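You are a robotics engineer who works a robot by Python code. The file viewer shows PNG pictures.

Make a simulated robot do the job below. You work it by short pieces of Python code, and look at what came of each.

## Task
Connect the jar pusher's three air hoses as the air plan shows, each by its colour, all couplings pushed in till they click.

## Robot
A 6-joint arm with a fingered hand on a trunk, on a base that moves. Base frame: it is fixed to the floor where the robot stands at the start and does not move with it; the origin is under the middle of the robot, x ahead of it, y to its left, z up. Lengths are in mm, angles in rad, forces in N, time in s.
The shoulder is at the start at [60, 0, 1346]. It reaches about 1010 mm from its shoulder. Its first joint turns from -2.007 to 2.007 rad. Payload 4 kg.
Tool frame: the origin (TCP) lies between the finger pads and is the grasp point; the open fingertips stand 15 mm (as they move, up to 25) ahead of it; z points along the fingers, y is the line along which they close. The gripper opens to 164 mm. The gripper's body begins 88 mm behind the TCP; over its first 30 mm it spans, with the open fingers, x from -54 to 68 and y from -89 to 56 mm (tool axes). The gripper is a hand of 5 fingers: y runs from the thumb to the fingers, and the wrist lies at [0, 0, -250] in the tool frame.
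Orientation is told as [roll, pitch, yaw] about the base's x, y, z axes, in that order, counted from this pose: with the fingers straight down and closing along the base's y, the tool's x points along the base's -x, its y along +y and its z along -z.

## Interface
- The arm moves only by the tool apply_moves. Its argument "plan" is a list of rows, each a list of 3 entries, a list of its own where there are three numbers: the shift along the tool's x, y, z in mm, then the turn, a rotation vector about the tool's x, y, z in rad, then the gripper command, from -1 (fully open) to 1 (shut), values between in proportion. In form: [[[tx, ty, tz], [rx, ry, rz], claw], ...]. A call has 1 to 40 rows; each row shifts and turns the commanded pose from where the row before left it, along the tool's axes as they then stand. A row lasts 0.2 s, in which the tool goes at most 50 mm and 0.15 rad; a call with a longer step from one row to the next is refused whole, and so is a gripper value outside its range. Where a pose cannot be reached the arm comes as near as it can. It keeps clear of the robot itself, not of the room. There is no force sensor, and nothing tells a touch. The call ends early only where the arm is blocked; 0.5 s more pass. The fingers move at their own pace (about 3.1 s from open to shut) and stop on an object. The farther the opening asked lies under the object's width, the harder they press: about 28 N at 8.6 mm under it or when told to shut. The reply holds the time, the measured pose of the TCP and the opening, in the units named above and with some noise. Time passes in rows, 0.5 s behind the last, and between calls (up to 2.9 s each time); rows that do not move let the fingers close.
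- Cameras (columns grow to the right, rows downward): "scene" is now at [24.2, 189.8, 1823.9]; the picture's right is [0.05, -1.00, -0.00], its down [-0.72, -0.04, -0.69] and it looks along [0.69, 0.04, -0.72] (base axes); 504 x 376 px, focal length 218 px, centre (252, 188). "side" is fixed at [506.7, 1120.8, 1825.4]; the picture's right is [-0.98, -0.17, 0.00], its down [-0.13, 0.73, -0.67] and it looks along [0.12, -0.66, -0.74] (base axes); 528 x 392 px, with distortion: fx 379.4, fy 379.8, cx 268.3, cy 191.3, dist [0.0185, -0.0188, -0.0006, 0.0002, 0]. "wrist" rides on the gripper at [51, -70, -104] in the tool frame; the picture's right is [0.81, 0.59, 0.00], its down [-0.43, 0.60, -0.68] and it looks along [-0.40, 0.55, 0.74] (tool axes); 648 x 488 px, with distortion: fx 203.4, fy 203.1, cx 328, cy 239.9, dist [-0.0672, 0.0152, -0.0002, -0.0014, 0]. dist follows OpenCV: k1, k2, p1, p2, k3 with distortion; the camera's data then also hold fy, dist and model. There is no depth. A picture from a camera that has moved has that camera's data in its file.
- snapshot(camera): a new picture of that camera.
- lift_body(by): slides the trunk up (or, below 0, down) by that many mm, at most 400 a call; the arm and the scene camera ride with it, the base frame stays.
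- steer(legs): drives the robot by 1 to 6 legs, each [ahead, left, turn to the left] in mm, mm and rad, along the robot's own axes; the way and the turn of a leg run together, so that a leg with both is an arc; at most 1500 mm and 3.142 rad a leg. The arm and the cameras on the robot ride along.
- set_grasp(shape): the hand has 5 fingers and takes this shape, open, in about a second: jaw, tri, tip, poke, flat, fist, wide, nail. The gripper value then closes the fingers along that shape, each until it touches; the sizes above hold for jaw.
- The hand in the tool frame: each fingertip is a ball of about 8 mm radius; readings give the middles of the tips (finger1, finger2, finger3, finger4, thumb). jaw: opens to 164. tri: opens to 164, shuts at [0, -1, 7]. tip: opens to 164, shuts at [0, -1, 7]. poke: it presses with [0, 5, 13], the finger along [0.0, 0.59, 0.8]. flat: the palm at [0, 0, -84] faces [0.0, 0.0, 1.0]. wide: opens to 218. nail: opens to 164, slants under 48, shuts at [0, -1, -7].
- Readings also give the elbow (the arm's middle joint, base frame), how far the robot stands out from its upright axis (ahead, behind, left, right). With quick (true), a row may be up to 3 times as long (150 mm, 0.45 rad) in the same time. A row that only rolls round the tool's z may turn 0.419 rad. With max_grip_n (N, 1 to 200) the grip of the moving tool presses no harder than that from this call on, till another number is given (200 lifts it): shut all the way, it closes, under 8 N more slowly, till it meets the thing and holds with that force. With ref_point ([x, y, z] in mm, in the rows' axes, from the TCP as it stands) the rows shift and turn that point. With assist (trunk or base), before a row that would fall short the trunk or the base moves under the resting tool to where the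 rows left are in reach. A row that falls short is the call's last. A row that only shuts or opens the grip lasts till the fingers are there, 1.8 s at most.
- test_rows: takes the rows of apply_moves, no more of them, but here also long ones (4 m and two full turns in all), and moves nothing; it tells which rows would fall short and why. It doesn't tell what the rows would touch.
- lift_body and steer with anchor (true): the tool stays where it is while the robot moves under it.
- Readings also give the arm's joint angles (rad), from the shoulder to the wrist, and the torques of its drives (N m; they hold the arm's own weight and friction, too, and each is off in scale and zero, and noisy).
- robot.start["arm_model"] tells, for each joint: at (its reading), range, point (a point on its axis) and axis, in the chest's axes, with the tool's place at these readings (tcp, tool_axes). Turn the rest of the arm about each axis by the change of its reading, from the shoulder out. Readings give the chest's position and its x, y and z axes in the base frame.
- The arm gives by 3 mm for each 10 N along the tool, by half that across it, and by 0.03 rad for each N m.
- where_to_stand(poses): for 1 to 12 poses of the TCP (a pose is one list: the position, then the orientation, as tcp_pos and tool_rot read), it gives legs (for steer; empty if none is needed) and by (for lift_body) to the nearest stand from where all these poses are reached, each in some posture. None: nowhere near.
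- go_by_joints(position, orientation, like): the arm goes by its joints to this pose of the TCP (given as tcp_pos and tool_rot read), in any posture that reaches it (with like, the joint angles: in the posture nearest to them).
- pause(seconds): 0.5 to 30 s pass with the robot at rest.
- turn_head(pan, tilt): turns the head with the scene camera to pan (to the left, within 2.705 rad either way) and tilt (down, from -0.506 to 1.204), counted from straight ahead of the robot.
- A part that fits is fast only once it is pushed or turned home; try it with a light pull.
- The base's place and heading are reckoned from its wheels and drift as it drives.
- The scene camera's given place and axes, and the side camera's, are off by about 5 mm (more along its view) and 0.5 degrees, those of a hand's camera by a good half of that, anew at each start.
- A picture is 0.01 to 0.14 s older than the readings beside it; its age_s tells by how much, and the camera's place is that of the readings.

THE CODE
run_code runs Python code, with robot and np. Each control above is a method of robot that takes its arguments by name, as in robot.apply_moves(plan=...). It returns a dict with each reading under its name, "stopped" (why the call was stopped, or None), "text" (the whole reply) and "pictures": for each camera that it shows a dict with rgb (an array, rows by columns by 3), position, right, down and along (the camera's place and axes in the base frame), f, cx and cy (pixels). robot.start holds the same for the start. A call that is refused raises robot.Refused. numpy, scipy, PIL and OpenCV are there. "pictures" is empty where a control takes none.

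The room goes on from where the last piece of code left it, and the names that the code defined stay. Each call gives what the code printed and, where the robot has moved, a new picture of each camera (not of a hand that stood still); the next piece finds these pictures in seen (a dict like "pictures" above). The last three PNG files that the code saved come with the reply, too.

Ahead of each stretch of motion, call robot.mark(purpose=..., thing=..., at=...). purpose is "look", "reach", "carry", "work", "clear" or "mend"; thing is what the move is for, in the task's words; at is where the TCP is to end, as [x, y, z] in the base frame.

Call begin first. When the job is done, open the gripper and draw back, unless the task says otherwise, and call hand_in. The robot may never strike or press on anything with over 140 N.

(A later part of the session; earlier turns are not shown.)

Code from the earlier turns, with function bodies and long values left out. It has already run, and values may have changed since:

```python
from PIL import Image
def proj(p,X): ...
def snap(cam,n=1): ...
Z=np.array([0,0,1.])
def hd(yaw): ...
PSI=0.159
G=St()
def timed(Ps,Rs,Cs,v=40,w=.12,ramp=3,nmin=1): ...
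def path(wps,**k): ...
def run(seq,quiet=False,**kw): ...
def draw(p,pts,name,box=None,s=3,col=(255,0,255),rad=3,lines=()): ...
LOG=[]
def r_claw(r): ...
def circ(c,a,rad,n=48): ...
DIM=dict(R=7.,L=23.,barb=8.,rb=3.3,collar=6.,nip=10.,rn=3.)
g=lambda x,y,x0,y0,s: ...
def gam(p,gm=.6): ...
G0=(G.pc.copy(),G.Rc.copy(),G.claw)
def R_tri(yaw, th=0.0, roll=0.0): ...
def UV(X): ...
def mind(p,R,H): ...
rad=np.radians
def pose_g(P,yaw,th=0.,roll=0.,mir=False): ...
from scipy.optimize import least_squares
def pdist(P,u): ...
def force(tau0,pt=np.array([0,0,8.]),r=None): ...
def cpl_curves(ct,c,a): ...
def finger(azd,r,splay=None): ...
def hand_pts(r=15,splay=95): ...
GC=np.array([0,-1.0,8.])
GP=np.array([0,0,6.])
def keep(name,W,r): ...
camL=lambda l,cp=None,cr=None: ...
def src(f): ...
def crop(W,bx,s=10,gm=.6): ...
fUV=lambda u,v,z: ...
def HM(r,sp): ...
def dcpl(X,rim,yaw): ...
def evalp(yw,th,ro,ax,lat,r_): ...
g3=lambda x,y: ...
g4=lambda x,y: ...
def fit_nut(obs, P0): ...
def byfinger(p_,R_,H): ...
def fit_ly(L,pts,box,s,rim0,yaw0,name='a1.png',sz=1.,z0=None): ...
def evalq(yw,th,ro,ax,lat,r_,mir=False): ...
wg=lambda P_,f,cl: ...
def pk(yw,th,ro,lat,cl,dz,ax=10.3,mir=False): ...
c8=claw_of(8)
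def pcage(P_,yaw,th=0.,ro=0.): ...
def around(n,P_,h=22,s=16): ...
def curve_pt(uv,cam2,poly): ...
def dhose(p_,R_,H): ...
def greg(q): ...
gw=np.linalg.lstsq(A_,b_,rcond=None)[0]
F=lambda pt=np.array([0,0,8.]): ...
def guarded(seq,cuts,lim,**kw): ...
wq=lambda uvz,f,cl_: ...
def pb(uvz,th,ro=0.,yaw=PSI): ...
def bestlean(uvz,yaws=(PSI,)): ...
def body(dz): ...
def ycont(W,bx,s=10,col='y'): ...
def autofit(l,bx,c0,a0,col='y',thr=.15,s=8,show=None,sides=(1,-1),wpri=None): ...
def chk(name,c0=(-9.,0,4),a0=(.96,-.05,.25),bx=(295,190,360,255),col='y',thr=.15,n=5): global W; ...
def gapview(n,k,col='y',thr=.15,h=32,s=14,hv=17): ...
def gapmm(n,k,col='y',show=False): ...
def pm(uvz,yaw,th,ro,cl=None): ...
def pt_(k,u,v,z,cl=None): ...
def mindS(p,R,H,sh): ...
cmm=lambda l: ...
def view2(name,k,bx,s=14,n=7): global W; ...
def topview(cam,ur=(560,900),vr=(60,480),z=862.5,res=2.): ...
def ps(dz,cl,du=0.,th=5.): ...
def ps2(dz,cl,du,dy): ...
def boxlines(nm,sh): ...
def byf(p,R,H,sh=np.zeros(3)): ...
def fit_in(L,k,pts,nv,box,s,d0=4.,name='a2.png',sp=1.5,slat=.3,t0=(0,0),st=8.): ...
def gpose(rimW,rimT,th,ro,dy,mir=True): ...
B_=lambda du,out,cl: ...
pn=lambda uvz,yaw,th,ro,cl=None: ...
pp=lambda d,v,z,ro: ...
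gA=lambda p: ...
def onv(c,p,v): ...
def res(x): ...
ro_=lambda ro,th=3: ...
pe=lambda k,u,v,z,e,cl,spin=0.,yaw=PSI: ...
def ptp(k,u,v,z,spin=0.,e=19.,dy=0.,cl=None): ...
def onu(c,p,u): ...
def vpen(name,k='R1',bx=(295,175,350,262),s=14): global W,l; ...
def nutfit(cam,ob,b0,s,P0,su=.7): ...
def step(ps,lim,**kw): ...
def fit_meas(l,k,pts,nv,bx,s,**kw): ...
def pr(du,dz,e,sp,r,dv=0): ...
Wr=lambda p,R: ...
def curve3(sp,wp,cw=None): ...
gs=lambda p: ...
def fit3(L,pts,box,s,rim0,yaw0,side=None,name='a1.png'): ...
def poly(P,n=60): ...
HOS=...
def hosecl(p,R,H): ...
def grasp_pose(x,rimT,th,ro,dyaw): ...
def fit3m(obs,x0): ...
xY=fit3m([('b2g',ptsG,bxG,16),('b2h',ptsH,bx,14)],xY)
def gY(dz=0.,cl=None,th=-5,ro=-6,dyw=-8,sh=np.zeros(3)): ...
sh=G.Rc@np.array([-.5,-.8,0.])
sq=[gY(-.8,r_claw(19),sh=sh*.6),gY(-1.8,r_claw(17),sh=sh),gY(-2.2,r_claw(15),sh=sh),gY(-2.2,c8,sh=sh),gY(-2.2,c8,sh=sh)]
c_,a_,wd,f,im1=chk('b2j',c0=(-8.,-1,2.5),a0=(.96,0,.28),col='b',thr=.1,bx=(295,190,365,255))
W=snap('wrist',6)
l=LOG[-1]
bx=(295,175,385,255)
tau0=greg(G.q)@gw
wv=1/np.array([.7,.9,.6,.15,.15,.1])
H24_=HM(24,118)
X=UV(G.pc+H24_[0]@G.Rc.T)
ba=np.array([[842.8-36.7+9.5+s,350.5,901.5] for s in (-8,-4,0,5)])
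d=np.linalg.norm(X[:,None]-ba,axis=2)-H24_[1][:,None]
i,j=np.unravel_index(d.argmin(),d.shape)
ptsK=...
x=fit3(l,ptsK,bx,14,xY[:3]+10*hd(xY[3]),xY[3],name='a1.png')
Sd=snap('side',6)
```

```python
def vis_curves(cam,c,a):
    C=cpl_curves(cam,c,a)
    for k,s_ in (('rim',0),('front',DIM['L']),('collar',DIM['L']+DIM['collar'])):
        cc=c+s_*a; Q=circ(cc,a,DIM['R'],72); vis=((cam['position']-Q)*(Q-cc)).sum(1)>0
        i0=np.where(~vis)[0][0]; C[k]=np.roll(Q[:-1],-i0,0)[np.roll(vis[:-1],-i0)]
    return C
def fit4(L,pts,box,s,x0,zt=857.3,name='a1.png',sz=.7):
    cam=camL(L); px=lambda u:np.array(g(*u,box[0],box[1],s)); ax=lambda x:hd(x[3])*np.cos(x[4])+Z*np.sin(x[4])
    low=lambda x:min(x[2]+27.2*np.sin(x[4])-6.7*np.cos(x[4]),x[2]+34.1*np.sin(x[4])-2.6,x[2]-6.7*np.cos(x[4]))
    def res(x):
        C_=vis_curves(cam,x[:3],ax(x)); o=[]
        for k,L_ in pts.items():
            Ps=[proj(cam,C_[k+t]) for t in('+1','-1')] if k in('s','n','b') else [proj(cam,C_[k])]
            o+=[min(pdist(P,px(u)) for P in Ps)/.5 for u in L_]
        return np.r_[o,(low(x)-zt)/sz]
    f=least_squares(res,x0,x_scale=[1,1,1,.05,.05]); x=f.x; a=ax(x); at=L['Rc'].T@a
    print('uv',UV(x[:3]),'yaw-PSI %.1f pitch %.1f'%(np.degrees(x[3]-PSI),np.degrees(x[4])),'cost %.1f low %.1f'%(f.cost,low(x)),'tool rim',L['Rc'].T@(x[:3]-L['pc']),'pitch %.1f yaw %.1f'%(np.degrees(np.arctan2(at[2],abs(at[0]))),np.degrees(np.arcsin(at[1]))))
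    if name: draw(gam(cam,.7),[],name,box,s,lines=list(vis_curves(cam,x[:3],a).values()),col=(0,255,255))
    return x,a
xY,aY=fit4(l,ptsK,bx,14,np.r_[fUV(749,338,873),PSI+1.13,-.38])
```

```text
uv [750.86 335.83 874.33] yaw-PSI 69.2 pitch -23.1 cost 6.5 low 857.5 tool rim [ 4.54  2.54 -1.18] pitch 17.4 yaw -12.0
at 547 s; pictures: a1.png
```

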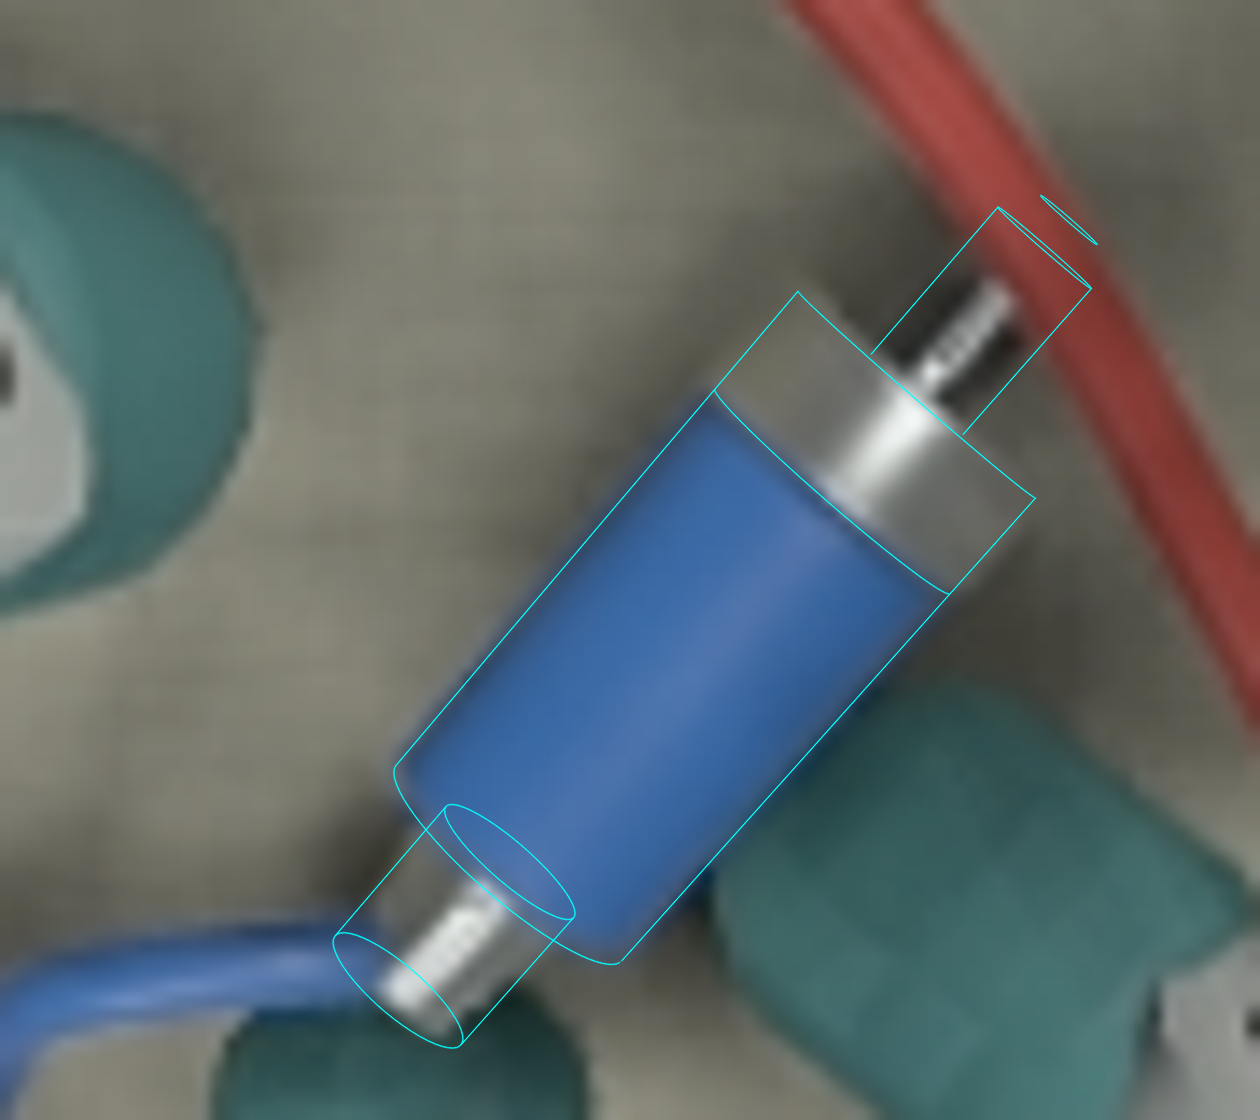

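```python
import inspect
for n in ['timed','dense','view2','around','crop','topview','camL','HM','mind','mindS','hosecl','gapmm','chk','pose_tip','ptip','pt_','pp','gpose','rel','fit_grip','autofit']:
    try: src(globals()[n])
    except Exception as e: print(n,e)
print(G.pc,G.claw,UV(G.pc),xY,aY,sh, GC, GP)
print([l['name'] for l in LOG[-12:]])
```

```text
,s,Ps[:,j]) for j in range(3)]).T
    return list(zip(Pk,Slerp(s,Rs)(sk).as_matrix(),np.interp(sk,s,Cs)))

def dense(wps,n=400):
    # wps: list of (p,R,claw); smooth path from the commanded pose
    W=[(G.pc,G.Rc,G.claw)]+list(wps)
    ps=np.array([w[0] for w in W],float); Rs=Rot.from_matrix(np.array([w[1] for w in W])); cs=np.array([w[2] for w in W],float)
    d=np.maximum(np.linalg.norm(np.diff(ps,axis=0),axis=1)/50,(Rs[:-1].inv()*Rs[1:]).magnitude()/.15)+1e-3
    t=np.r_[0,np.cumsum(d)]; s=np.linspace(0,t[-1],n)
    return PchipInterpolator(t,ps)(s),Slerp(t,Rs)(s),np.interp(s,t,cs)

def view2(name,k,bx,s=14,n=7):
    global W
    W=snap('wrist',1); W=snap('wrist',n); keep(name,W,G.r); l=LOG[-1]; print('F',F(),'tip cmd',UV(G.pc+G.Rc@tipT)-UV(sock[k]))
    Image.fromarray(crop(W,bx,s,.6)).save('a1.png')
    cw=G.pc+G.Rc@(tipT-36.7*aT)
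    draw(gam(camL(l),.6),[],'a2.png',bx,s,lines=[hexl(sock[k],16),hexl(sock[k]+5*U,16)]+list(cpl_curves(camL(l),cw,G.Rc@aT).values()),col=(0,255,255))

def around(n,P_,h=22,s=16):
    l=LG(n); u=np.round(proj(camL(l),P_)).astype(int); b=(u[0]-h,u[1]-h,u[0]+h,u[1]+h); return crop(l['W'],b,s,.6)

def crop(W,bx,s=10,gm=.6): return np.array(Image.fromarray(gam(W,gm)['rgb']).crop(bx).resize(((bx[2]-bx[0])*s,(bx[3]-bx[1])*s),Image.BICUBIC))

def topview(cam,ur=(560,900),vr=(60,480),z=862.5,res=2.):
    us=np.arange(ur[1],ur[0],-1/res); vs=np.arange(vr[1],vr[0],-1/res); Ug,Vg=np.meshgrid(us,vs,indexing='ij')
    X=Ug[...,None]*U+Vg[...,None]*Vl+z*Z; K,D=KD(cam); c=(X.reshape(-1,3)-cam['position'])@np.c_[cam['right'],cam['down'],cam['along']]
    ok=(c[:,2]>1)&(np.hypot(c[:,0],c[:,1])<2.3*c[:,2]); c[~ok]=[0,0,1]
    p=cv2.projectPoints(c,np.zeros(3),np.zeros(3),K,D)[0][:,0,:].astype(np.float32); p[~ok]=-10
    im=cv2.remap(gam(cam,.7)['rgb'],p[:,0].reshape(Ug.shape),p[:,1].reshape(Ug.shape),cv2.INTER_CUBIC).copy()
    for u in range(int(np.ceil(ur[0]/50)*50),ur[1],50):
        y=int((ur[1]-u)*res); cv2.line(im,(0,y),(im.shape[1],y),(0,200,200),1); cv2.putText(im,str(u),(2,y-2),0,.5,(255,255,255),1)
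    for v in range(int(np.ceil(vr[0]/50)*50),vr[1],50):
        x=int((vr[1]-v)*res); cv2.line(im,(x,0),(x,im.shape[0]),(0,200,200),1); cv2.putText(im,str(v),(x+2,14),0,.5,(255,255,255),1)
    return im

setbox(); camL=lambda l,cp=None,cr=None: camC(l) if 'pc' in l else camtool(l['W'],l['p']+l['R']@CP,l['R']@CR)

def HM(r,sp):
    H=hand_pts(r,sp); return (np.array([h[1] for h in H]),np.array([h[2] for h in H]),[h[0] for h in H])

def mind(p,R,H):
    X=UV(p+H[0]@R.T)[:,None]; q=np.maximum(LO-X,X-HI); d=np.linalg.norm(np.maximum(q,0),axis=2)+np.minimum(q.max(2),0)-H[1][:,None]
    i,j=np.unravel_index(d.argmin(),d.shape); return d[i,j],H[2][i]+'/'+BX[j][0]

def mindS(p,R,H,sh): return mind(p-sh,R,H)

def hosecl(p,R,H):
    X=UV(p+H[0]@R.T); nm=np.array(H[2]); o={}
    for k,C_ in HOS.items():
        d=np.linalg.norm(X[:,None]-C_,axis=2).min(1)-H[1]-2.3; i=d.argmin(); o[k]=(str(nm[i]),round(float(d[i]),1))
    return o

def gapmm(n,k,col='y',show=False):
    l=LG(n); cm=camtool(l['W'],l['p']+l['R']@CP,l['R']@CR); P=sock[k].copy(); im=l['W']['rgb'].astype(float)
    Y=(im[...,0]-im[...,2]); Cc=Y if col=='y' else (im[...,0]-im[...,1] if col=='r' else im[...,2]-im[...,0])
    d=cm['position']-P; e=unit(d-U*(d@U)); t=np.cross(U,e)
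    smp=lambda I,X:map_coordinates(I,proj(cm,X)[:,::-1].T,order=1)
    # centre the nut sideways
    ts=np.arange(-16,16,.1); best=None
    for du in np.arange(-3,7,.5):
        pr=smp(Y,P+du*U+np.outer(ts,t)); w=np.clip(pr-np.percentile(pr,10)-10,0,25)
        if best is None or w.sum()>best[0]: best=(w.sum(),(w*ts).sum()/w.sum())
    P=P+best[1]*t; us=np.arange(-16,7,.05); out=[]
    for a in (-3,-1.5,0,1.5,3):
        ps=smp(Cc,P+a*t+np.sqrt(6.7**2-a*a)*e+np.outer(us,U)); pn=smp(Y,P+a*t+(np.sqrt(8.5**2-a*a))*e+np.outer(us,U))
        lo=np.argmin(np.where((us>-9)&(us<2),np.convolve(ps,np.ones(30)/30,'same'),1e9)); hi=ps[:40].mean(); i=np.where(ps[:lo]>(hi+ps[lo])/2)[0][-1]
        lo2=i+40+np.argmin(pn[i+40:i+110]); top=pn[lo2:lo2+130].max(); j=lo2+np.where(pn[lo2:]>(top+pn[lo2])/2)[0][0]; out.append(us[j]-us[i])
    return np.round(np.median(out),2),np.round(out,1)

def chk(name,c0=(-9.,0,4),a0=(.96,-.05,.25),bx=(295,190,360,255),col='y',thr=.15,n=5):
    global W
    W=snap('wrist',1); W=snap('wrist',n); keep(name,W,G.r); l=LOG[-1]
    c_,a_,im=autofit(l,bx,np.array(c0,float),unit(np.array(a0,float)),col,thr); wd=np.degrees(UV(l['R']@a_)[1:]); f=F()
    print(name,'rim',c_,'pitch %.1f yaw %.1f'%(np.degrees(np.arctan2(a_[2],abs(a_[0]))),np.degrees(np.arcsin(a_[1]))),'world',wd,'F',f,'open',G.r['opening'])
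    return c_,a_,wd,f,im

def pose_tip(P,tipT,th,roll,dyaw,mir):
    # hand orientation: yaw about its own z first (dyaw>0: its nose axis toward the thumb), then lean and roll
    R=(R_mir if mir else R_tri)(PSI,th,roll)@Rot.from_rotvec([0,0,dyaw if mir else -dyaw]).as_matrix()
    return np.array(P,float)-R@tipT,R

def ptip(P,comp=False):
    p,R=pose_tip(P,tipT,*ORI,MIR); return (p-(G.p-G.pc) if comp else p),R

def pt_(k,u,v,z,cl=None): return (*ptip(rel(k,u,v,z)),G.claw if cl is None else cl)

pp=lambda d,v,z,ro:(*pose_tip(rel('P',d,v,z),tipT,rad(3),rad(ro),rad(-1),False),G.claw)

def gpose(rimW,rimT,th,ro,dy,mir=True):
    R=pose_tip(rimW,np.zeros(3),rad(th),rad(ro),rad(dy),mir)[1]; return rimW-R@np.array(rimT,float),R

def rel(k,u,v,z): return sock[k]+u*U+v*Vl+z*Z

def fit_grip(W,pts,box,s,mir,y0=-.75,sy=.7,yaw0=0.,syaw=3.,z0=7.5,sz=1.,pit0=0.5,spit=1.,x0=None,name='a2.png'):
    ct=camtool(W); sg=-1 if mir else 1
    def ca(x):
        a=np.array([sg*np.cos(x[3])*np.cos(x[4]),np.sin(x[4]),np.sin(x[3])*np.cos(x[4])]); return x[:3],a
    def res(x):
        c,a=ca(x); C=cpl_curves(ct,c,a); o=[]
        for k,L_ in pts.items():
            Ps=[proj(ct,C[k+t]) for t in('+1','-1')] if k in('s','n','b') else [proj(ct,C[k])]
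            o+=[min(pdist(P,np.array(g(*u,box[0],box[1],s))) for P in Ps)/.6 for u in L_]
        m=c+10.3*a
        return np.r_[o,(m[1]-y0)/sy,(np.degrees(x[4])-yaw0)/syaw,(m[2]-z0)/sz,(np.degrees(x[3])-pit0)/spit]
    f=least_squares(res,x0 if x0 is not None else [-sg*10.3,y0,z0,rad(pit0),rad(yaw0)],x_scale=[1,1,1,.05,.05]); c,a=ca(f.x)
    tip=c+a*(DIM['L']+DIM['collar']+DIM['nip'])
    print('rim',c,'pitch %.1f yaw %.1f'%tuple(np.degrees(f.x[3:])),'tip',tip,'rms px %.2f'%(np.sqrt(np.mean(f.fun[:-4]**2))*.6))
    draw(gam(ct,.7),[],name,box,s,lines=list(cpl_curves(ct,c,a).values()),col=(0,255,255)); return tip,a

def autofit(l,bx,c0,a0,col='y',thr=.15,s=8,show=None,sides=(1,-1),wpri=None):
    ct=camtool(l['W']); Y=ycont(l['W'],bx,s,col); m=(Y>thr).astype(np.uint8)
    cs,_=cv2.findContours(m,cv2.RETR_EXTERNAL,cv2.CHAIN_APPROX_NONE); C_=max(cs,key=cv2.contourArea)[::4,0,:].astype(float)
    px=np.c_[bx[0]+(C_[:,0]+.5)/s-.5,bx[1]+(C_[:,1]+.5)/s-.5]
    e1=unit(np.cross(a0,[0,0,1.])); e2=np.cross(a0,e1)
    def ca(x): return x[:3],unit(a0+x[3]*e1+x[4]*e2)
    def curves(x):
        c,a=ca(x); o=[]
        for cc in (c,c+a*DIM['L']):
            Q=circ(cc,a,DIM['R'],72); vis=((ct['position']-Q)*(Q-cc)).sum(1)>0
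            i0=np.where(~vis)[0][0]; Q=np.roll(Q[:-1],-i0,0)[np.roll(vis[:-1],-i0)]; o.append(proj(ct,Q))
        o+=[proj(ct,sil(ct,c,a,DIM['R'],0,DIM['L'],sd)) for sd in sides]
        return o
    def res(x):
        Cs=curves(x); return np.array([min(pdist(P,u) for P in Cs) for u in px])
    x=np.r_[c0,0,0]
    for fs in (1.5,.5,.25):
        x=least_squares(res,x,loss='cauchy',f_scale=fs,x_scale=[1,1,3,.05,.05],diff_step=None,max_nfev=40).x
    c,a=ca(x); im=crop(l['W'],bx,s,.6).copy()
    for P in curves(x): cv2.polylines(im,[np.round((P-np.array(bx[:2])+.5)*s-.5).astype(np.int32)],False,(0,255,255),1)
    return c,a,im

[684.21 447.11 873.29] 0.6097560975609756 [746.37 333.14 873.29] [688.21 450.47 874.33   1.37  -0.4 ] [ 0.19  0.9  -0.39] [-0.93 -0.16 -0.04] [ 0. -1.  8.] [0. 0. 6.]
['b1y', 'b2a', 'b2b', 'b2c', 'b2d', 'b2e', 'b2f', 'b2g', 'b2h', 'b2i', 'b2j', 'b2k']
at 547 s; pictures: none, as the robot has not moved
```

```python
W=snap('wrist',1); W=snap('wrist',5); keep('c0a',W,G.r)
Image.fromarray(crop(W,(200,120,460,330),6,.7)).save('a1.png')
S=snap('side',5); Sc=snap('scene',3)
Image.fromarray(crop(S,(100,100,330,300),6,.8)).save('a2.png')
Image.fromarray(crop(W,(0,0,648,488),2,.7)).save('a3.png')
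print(F())
```

```text
[ 1.14  2.08 -3.2 ]
at 547 s; pictures: a1.png, a2.png, a3.png
```

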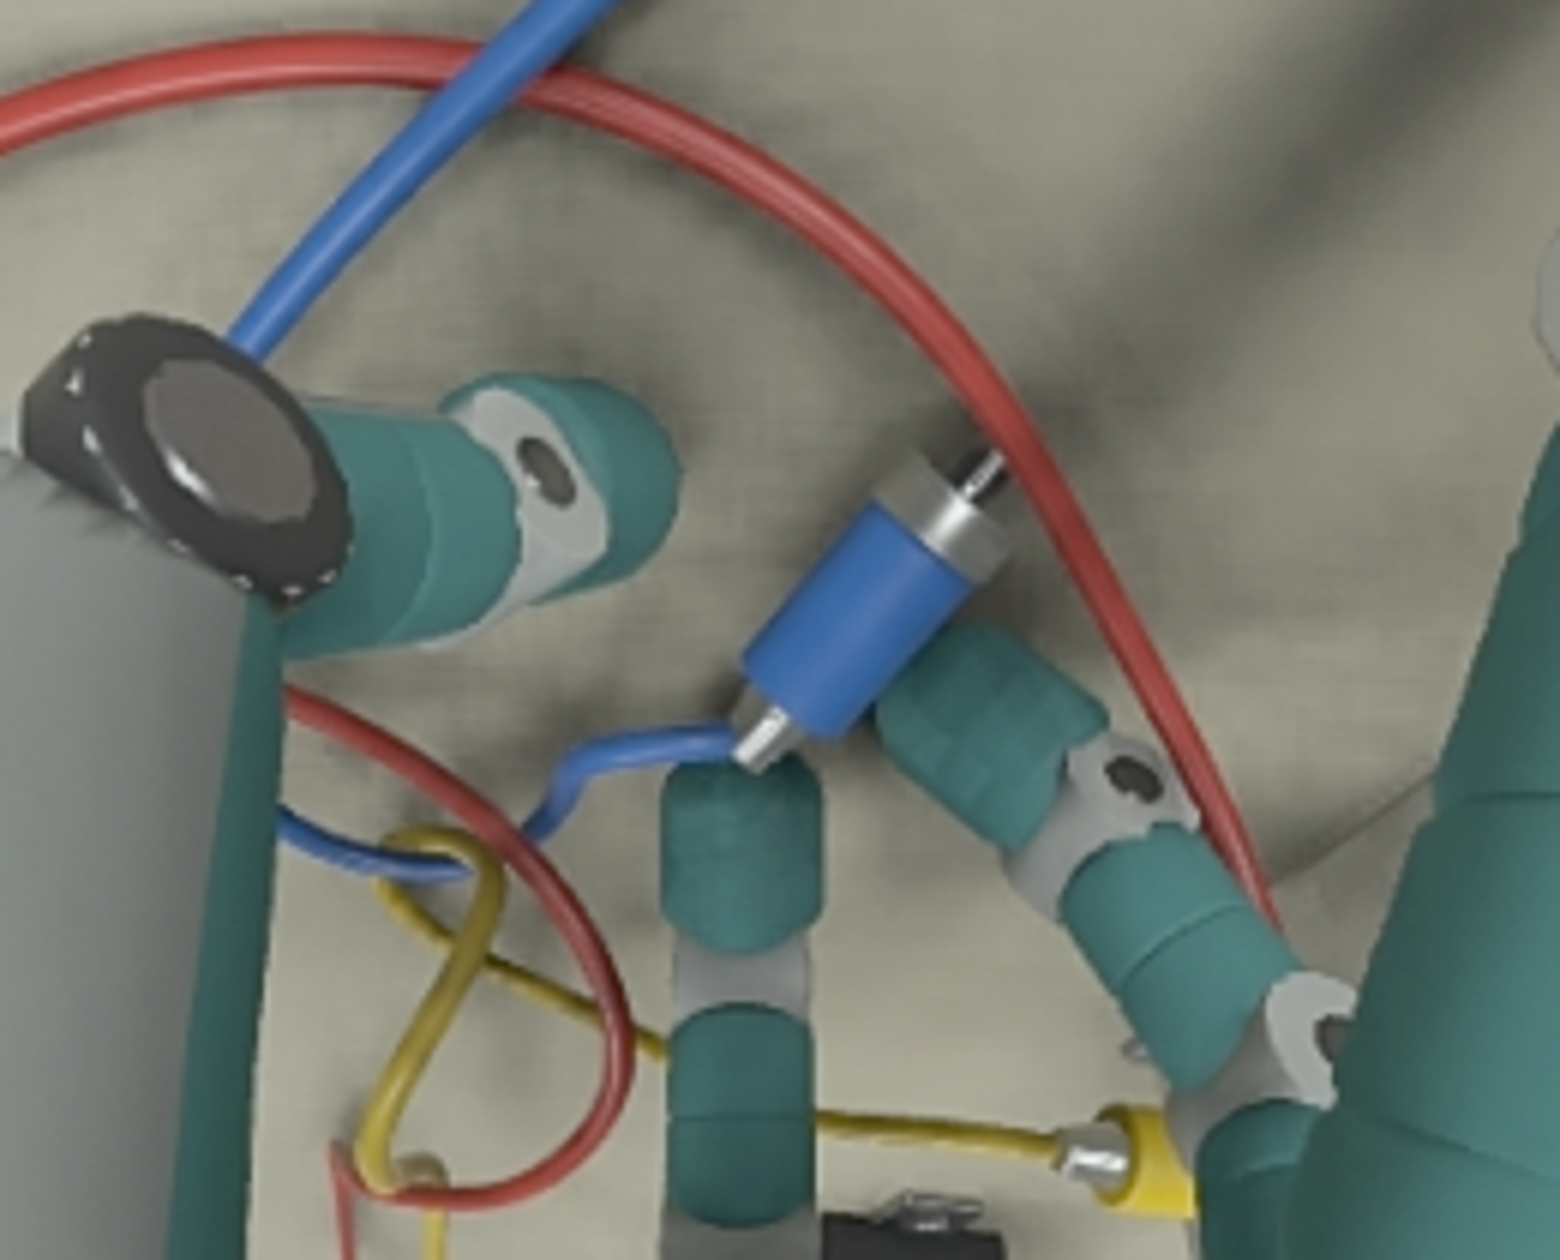

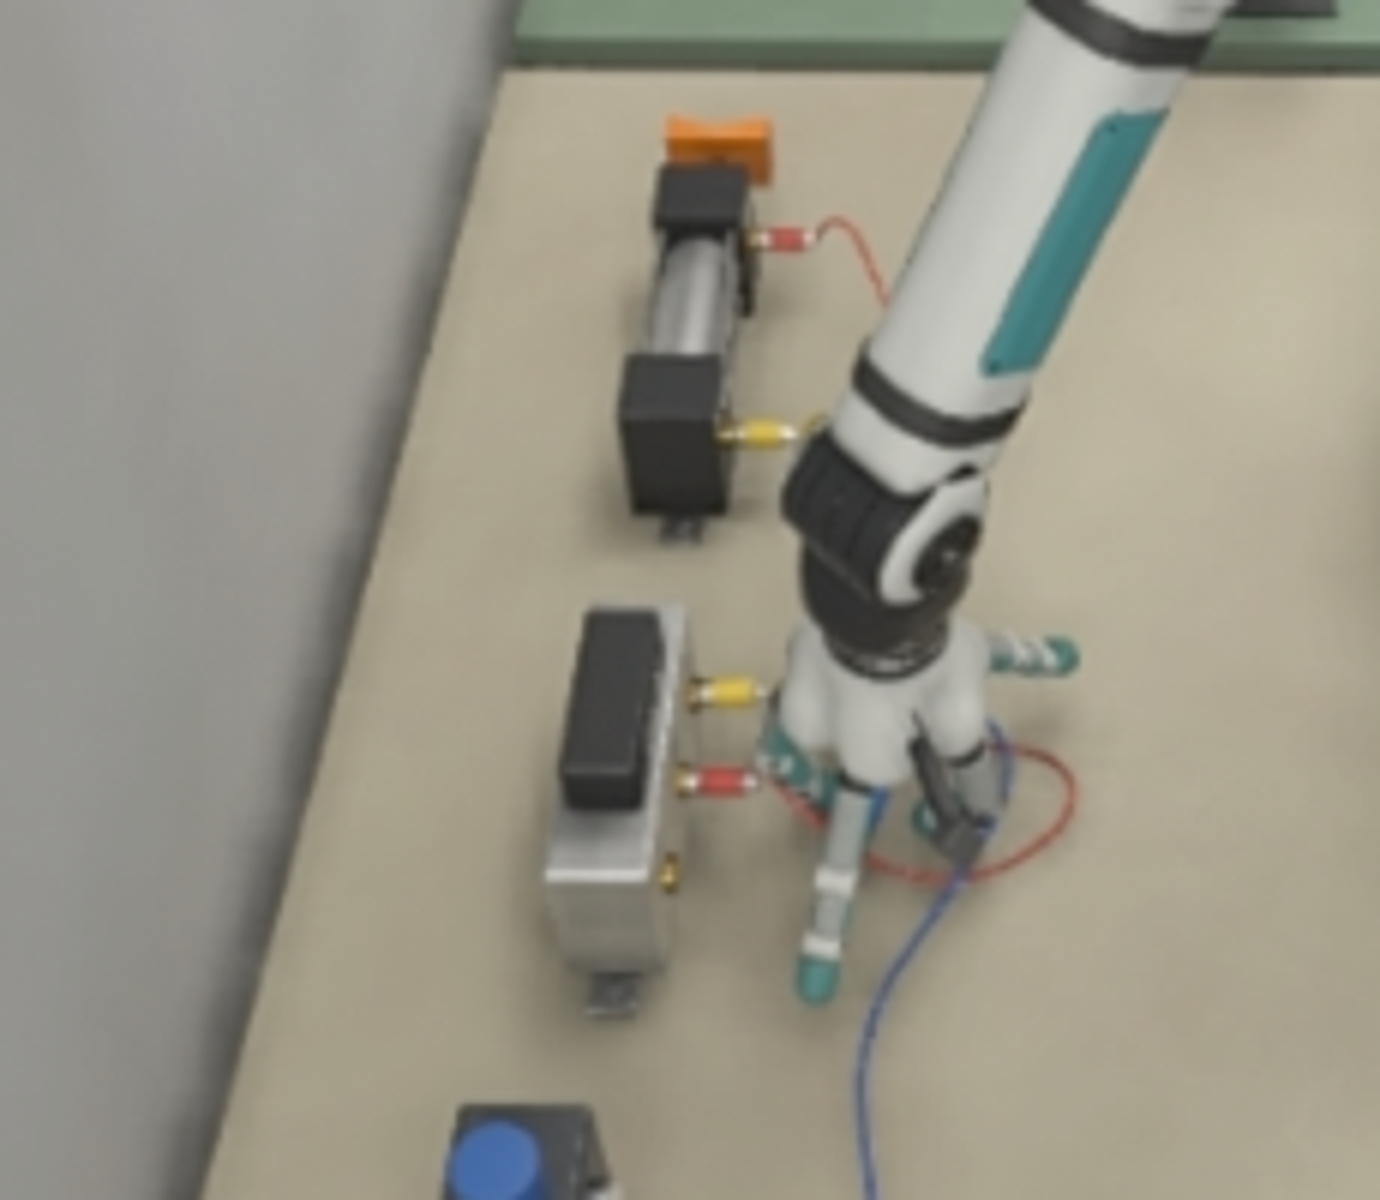

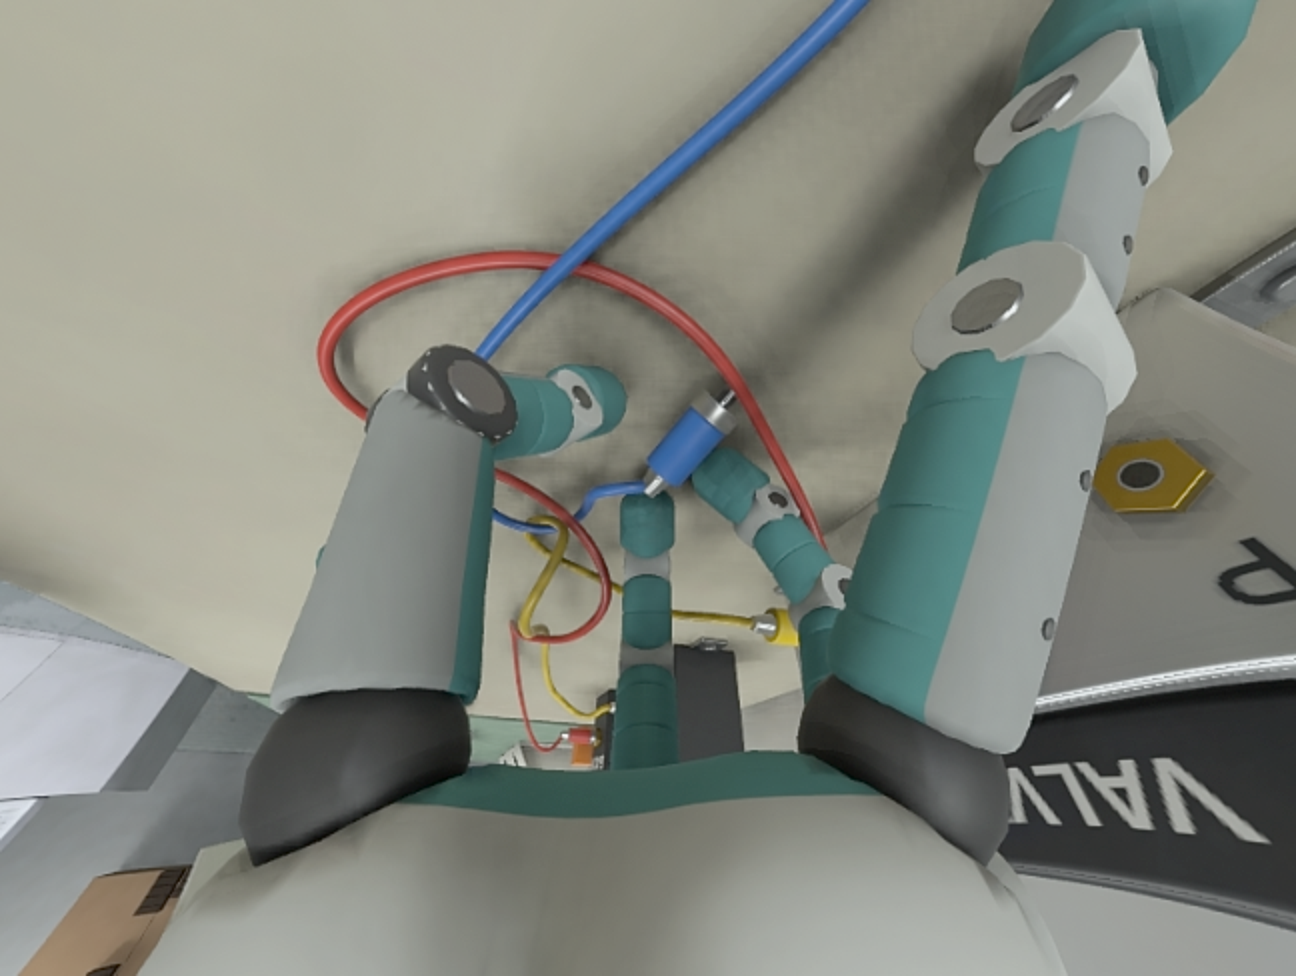

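```python
from scipy.interpolate import CubicSpline
def dens(P,n=120):
    P=np.array(P,float); t=np.r_[0,np.cumsum(np.linalg.norm(np.diff(P,axis=0),axis=1))]; return CubicSpline(t,P)(np.linspace(0,t[-1],n))
HOS_old=HOS
HOS={'redA':dens([(807,350,901),(790,338,899),(776,346,894),(762,358,882),(731,382,864),(700,388,861),(665,370,860)])}
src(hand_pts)
print(hosecl(G.pc,G.Rc,HM(24,True)), mind(G.pc,G.Rc,HM(24,True)))
for d in (10,15,20,25,30):
  for yw in (61,50,40):
    m=fUV(754.3-.95*d,344.7+.3*d,866)
    p,R=pose_g(m,PSI+rad(yw),rad(0),0)
    print(d,yw,hosecl(p,R,HM(17,True)),mind(p,R,HM(17,True)))
```

```text
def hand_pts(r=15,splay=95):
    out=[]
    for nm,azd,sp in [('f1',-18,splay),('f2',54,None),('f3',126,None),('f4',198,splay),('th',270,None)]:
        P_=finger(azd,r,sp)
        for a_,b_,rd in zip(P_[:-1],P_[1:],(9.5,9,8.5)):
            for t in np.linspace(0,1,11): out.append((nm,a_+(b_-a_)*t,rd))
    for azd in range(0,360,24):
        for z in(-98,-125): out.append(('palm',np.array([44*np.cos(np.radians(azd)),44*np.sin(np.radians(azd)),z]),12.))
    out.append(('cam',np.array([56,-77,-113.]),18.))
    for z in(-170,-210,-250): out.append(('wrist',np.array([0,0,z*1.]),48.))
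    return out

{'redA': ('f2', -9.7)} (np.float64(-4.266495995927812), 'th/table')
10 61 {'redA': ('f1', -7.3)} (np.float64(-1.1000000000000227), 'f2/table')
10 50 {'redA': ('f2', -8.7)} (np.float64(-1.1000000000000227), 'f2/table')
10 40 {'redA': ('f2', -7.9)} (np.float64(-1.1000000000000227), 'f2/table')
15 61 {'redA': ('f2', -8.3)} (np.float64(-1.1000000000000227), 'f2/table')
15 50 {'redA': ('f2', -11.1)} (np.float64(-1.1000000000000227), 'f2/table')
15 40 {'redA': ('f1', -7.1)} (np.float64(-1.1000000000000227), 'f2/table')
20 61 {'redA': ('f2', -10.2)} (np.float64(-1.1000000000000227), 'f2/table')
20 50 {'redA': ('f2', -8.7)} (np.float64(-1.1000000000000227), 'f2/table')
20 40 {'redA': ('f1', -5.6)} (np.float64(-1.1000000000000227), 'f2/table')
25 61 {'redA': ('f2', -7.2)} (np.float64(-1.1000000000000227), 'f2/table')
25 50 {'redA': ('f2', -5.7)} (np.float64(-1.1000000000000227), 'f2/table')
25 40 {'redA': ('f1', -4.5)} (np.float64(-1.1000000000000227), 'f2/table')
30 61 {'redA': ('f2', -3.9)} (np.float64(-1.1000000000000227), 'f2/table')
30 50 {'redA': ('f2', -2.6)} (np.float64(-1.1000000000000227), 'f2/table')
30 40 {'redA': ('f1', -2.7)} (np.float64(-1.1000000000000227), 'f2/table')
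at 547 s; pictures: none, as the robot has not moved
```

```python
H24=HM(24,118); H18=HM(18,118)
print(np.round(finger(54,24,None),1))
ah=hd(xY[3]); al=hd(xY[3]+np.pi/2)
def cage(fw,lf,up,yw=61,th=-5,ro=-6):
    R=R_tri(PSI+rad(yw),rad(th),rad(ro)); c=G0+fw*ah+lf*al+up*Z
    return c-R@GC,R
G0=G.pc+G.Rc@GC; print(UV(G0))
def tipd(p,R,r):
    T=[p+R@np.array([r*np.cos(rad(a)),r*np.sin(rad(a)),7]) for a in(54,126,270)]
    o=[]
    for t in T:
        s=np.clip((t-xY[:3])@aY,0,27.2); o.append(np.linalg.norm(t-xY[:3]-s*aY)-14.7)
    return np.round(o,1),np.round([t[2] for t in T],1)
for a in [(0,0,0,58.7,-5,-6),(3,3,4,60,-5,-8),(8,4,6,62,-5,-10),(14,3,6,64,-5,-10),(14,3,6,64,-3,-14)]:
    p,R=cage(*a); print(a,hosecl(p,R,H24),mind(p,R,H24),tipd(p,R,24),R.T@(xY[:3]-p))
```

```text
[[ 27.   37.2 -88. ]
 [ 33.5  46.1 -43. ]
 [ 21.6  29.8 -14. ]
 [ 14.1  19.4   6. ]]
[745.87 332.63 865.26]
(0, 0, 0, 58.7, -5, -6) {'redA': ('f2', -9.8)} (np.float64(-4.266495995927812), 'th/table') (array([ 4.9, 11.8, 13.2]), array([867.2, 869.6, 863.8])) [ 4.54  2.53 -1.18]
(3, 3, 4, 60, -5, -8) {'redA': ('f2', -9.8)} (np.float64(-1.0717979419175663), 'th/table') (array([ 1.1,  7. , 15. ]), array([871.9, 874.3, 867. ])) [2.41 5.81 3.61]
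(8, 4, 6, 62, -5, -10) {'redA': ('f2', -7.3)} (np.float64(0.12439621866553807), 'th/table') (array([ 0.8,  2.2, 15.6]), array([874.6, 877. , 868.2])) [-2.4   7.29  6.55]
(14, 3, 6, 64, -5, -10) {'redA': ('f2', -2.3)} (np.float64(0.12439621866553807), 'th/table') (array([ 2.5, -1. , 14.6]), array([874.6, 877. , 868.2])) [-8.73  6.77  7.01]
(14, 3, 6, 64, -3, -14) {'redA': ('f2', -4.2)} (np.float64(-1.4700878787575675), 'th/table') (array([ 3.1, -1. , 14.4]), array([876.4, 877.9, 866.7])) [-8.66  6.87  7.25]
at 547 s; pictures: none, as the robot has not moved
```

```python
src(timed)
wps=[(*cage(-1,5,3,60,-5,-6),G.claw),(*cage(1,14,4,62,-4,-5),G.claw),(*cage(13,24,3,63,-2,-3),G.claw),(*cage(16,29,2,63,0,0),G.claw)]
seq=path(wps,v=5,w=.04,ramp=2)
n=len(seq); seq=[(p,R,(G.claw if i<n*.35 else r_claw(19.5))) for i,(p,R,c) in enumerate(seq)]
print(n,[round(mind(p,R,HM(20,118))[0],1) for p,R,c in seq])
```

```text
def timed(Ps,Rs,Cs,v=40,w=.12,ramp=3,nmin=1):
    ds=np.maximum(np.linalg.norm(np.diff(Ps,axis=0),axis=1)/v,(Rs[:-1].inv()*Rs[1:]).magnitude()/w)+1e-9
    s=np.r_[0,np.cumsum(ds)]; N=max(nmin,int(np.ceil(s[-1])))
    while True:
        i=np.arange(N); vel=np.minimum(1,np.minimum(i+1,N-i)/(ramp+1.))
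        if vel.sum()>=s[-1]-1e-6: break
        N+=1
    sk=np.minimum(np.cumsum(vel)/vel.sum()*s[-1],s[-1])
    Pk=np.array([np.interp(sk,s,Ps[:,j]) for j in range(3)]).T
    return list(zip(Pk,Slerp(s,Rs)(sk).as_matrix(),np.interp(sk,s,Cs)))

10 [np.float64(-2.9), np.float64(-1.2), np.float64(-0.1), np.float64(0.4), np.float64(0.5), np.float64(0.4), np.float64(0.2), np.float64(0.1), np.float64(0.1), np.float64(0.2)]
at 547 s; pictures: none, as the robot has not moved
```

```python
robot.mark(purpose="mend",thing="blue hose's free coupling",at=[float(x) for x in seq[-1][0]])
run(seq)
W=snap('wrist',1); W=snap('wrist',5); keep('c0b',W,G.r); print(F())
Image.fromarray(crop(W,(260,160,400,290),11,.7)).save('a1.png')
Image.fromarray(crop(W,(100,60,560,400),3,.7)).save('a2.png')
```

```text
t 549.1 p [661.  470.3 879.2] err [1.4 2.6 3.9] rot err mrad [-2.2 -3.5 -3. ] open 24.0
 tips [[107.4, -35.2, -6.9], [9.8, 14.4, 5.0], [-9.8, 13.9, 4.9], [-109.7, -35.1, -6.8], [0.4, -15.5, 3.9]]
 q [-0.738, 0.565, 0.0, 2.087, -0.005, 0.487, 1.058] tau [0.53, -19.64, 1.08, -4.66, 0.05, -0.19, -0.2]
[-0.1   0.04 -0.23]
at 549 s; pictures: scene, wrist, side, a1.png, a2.png
```

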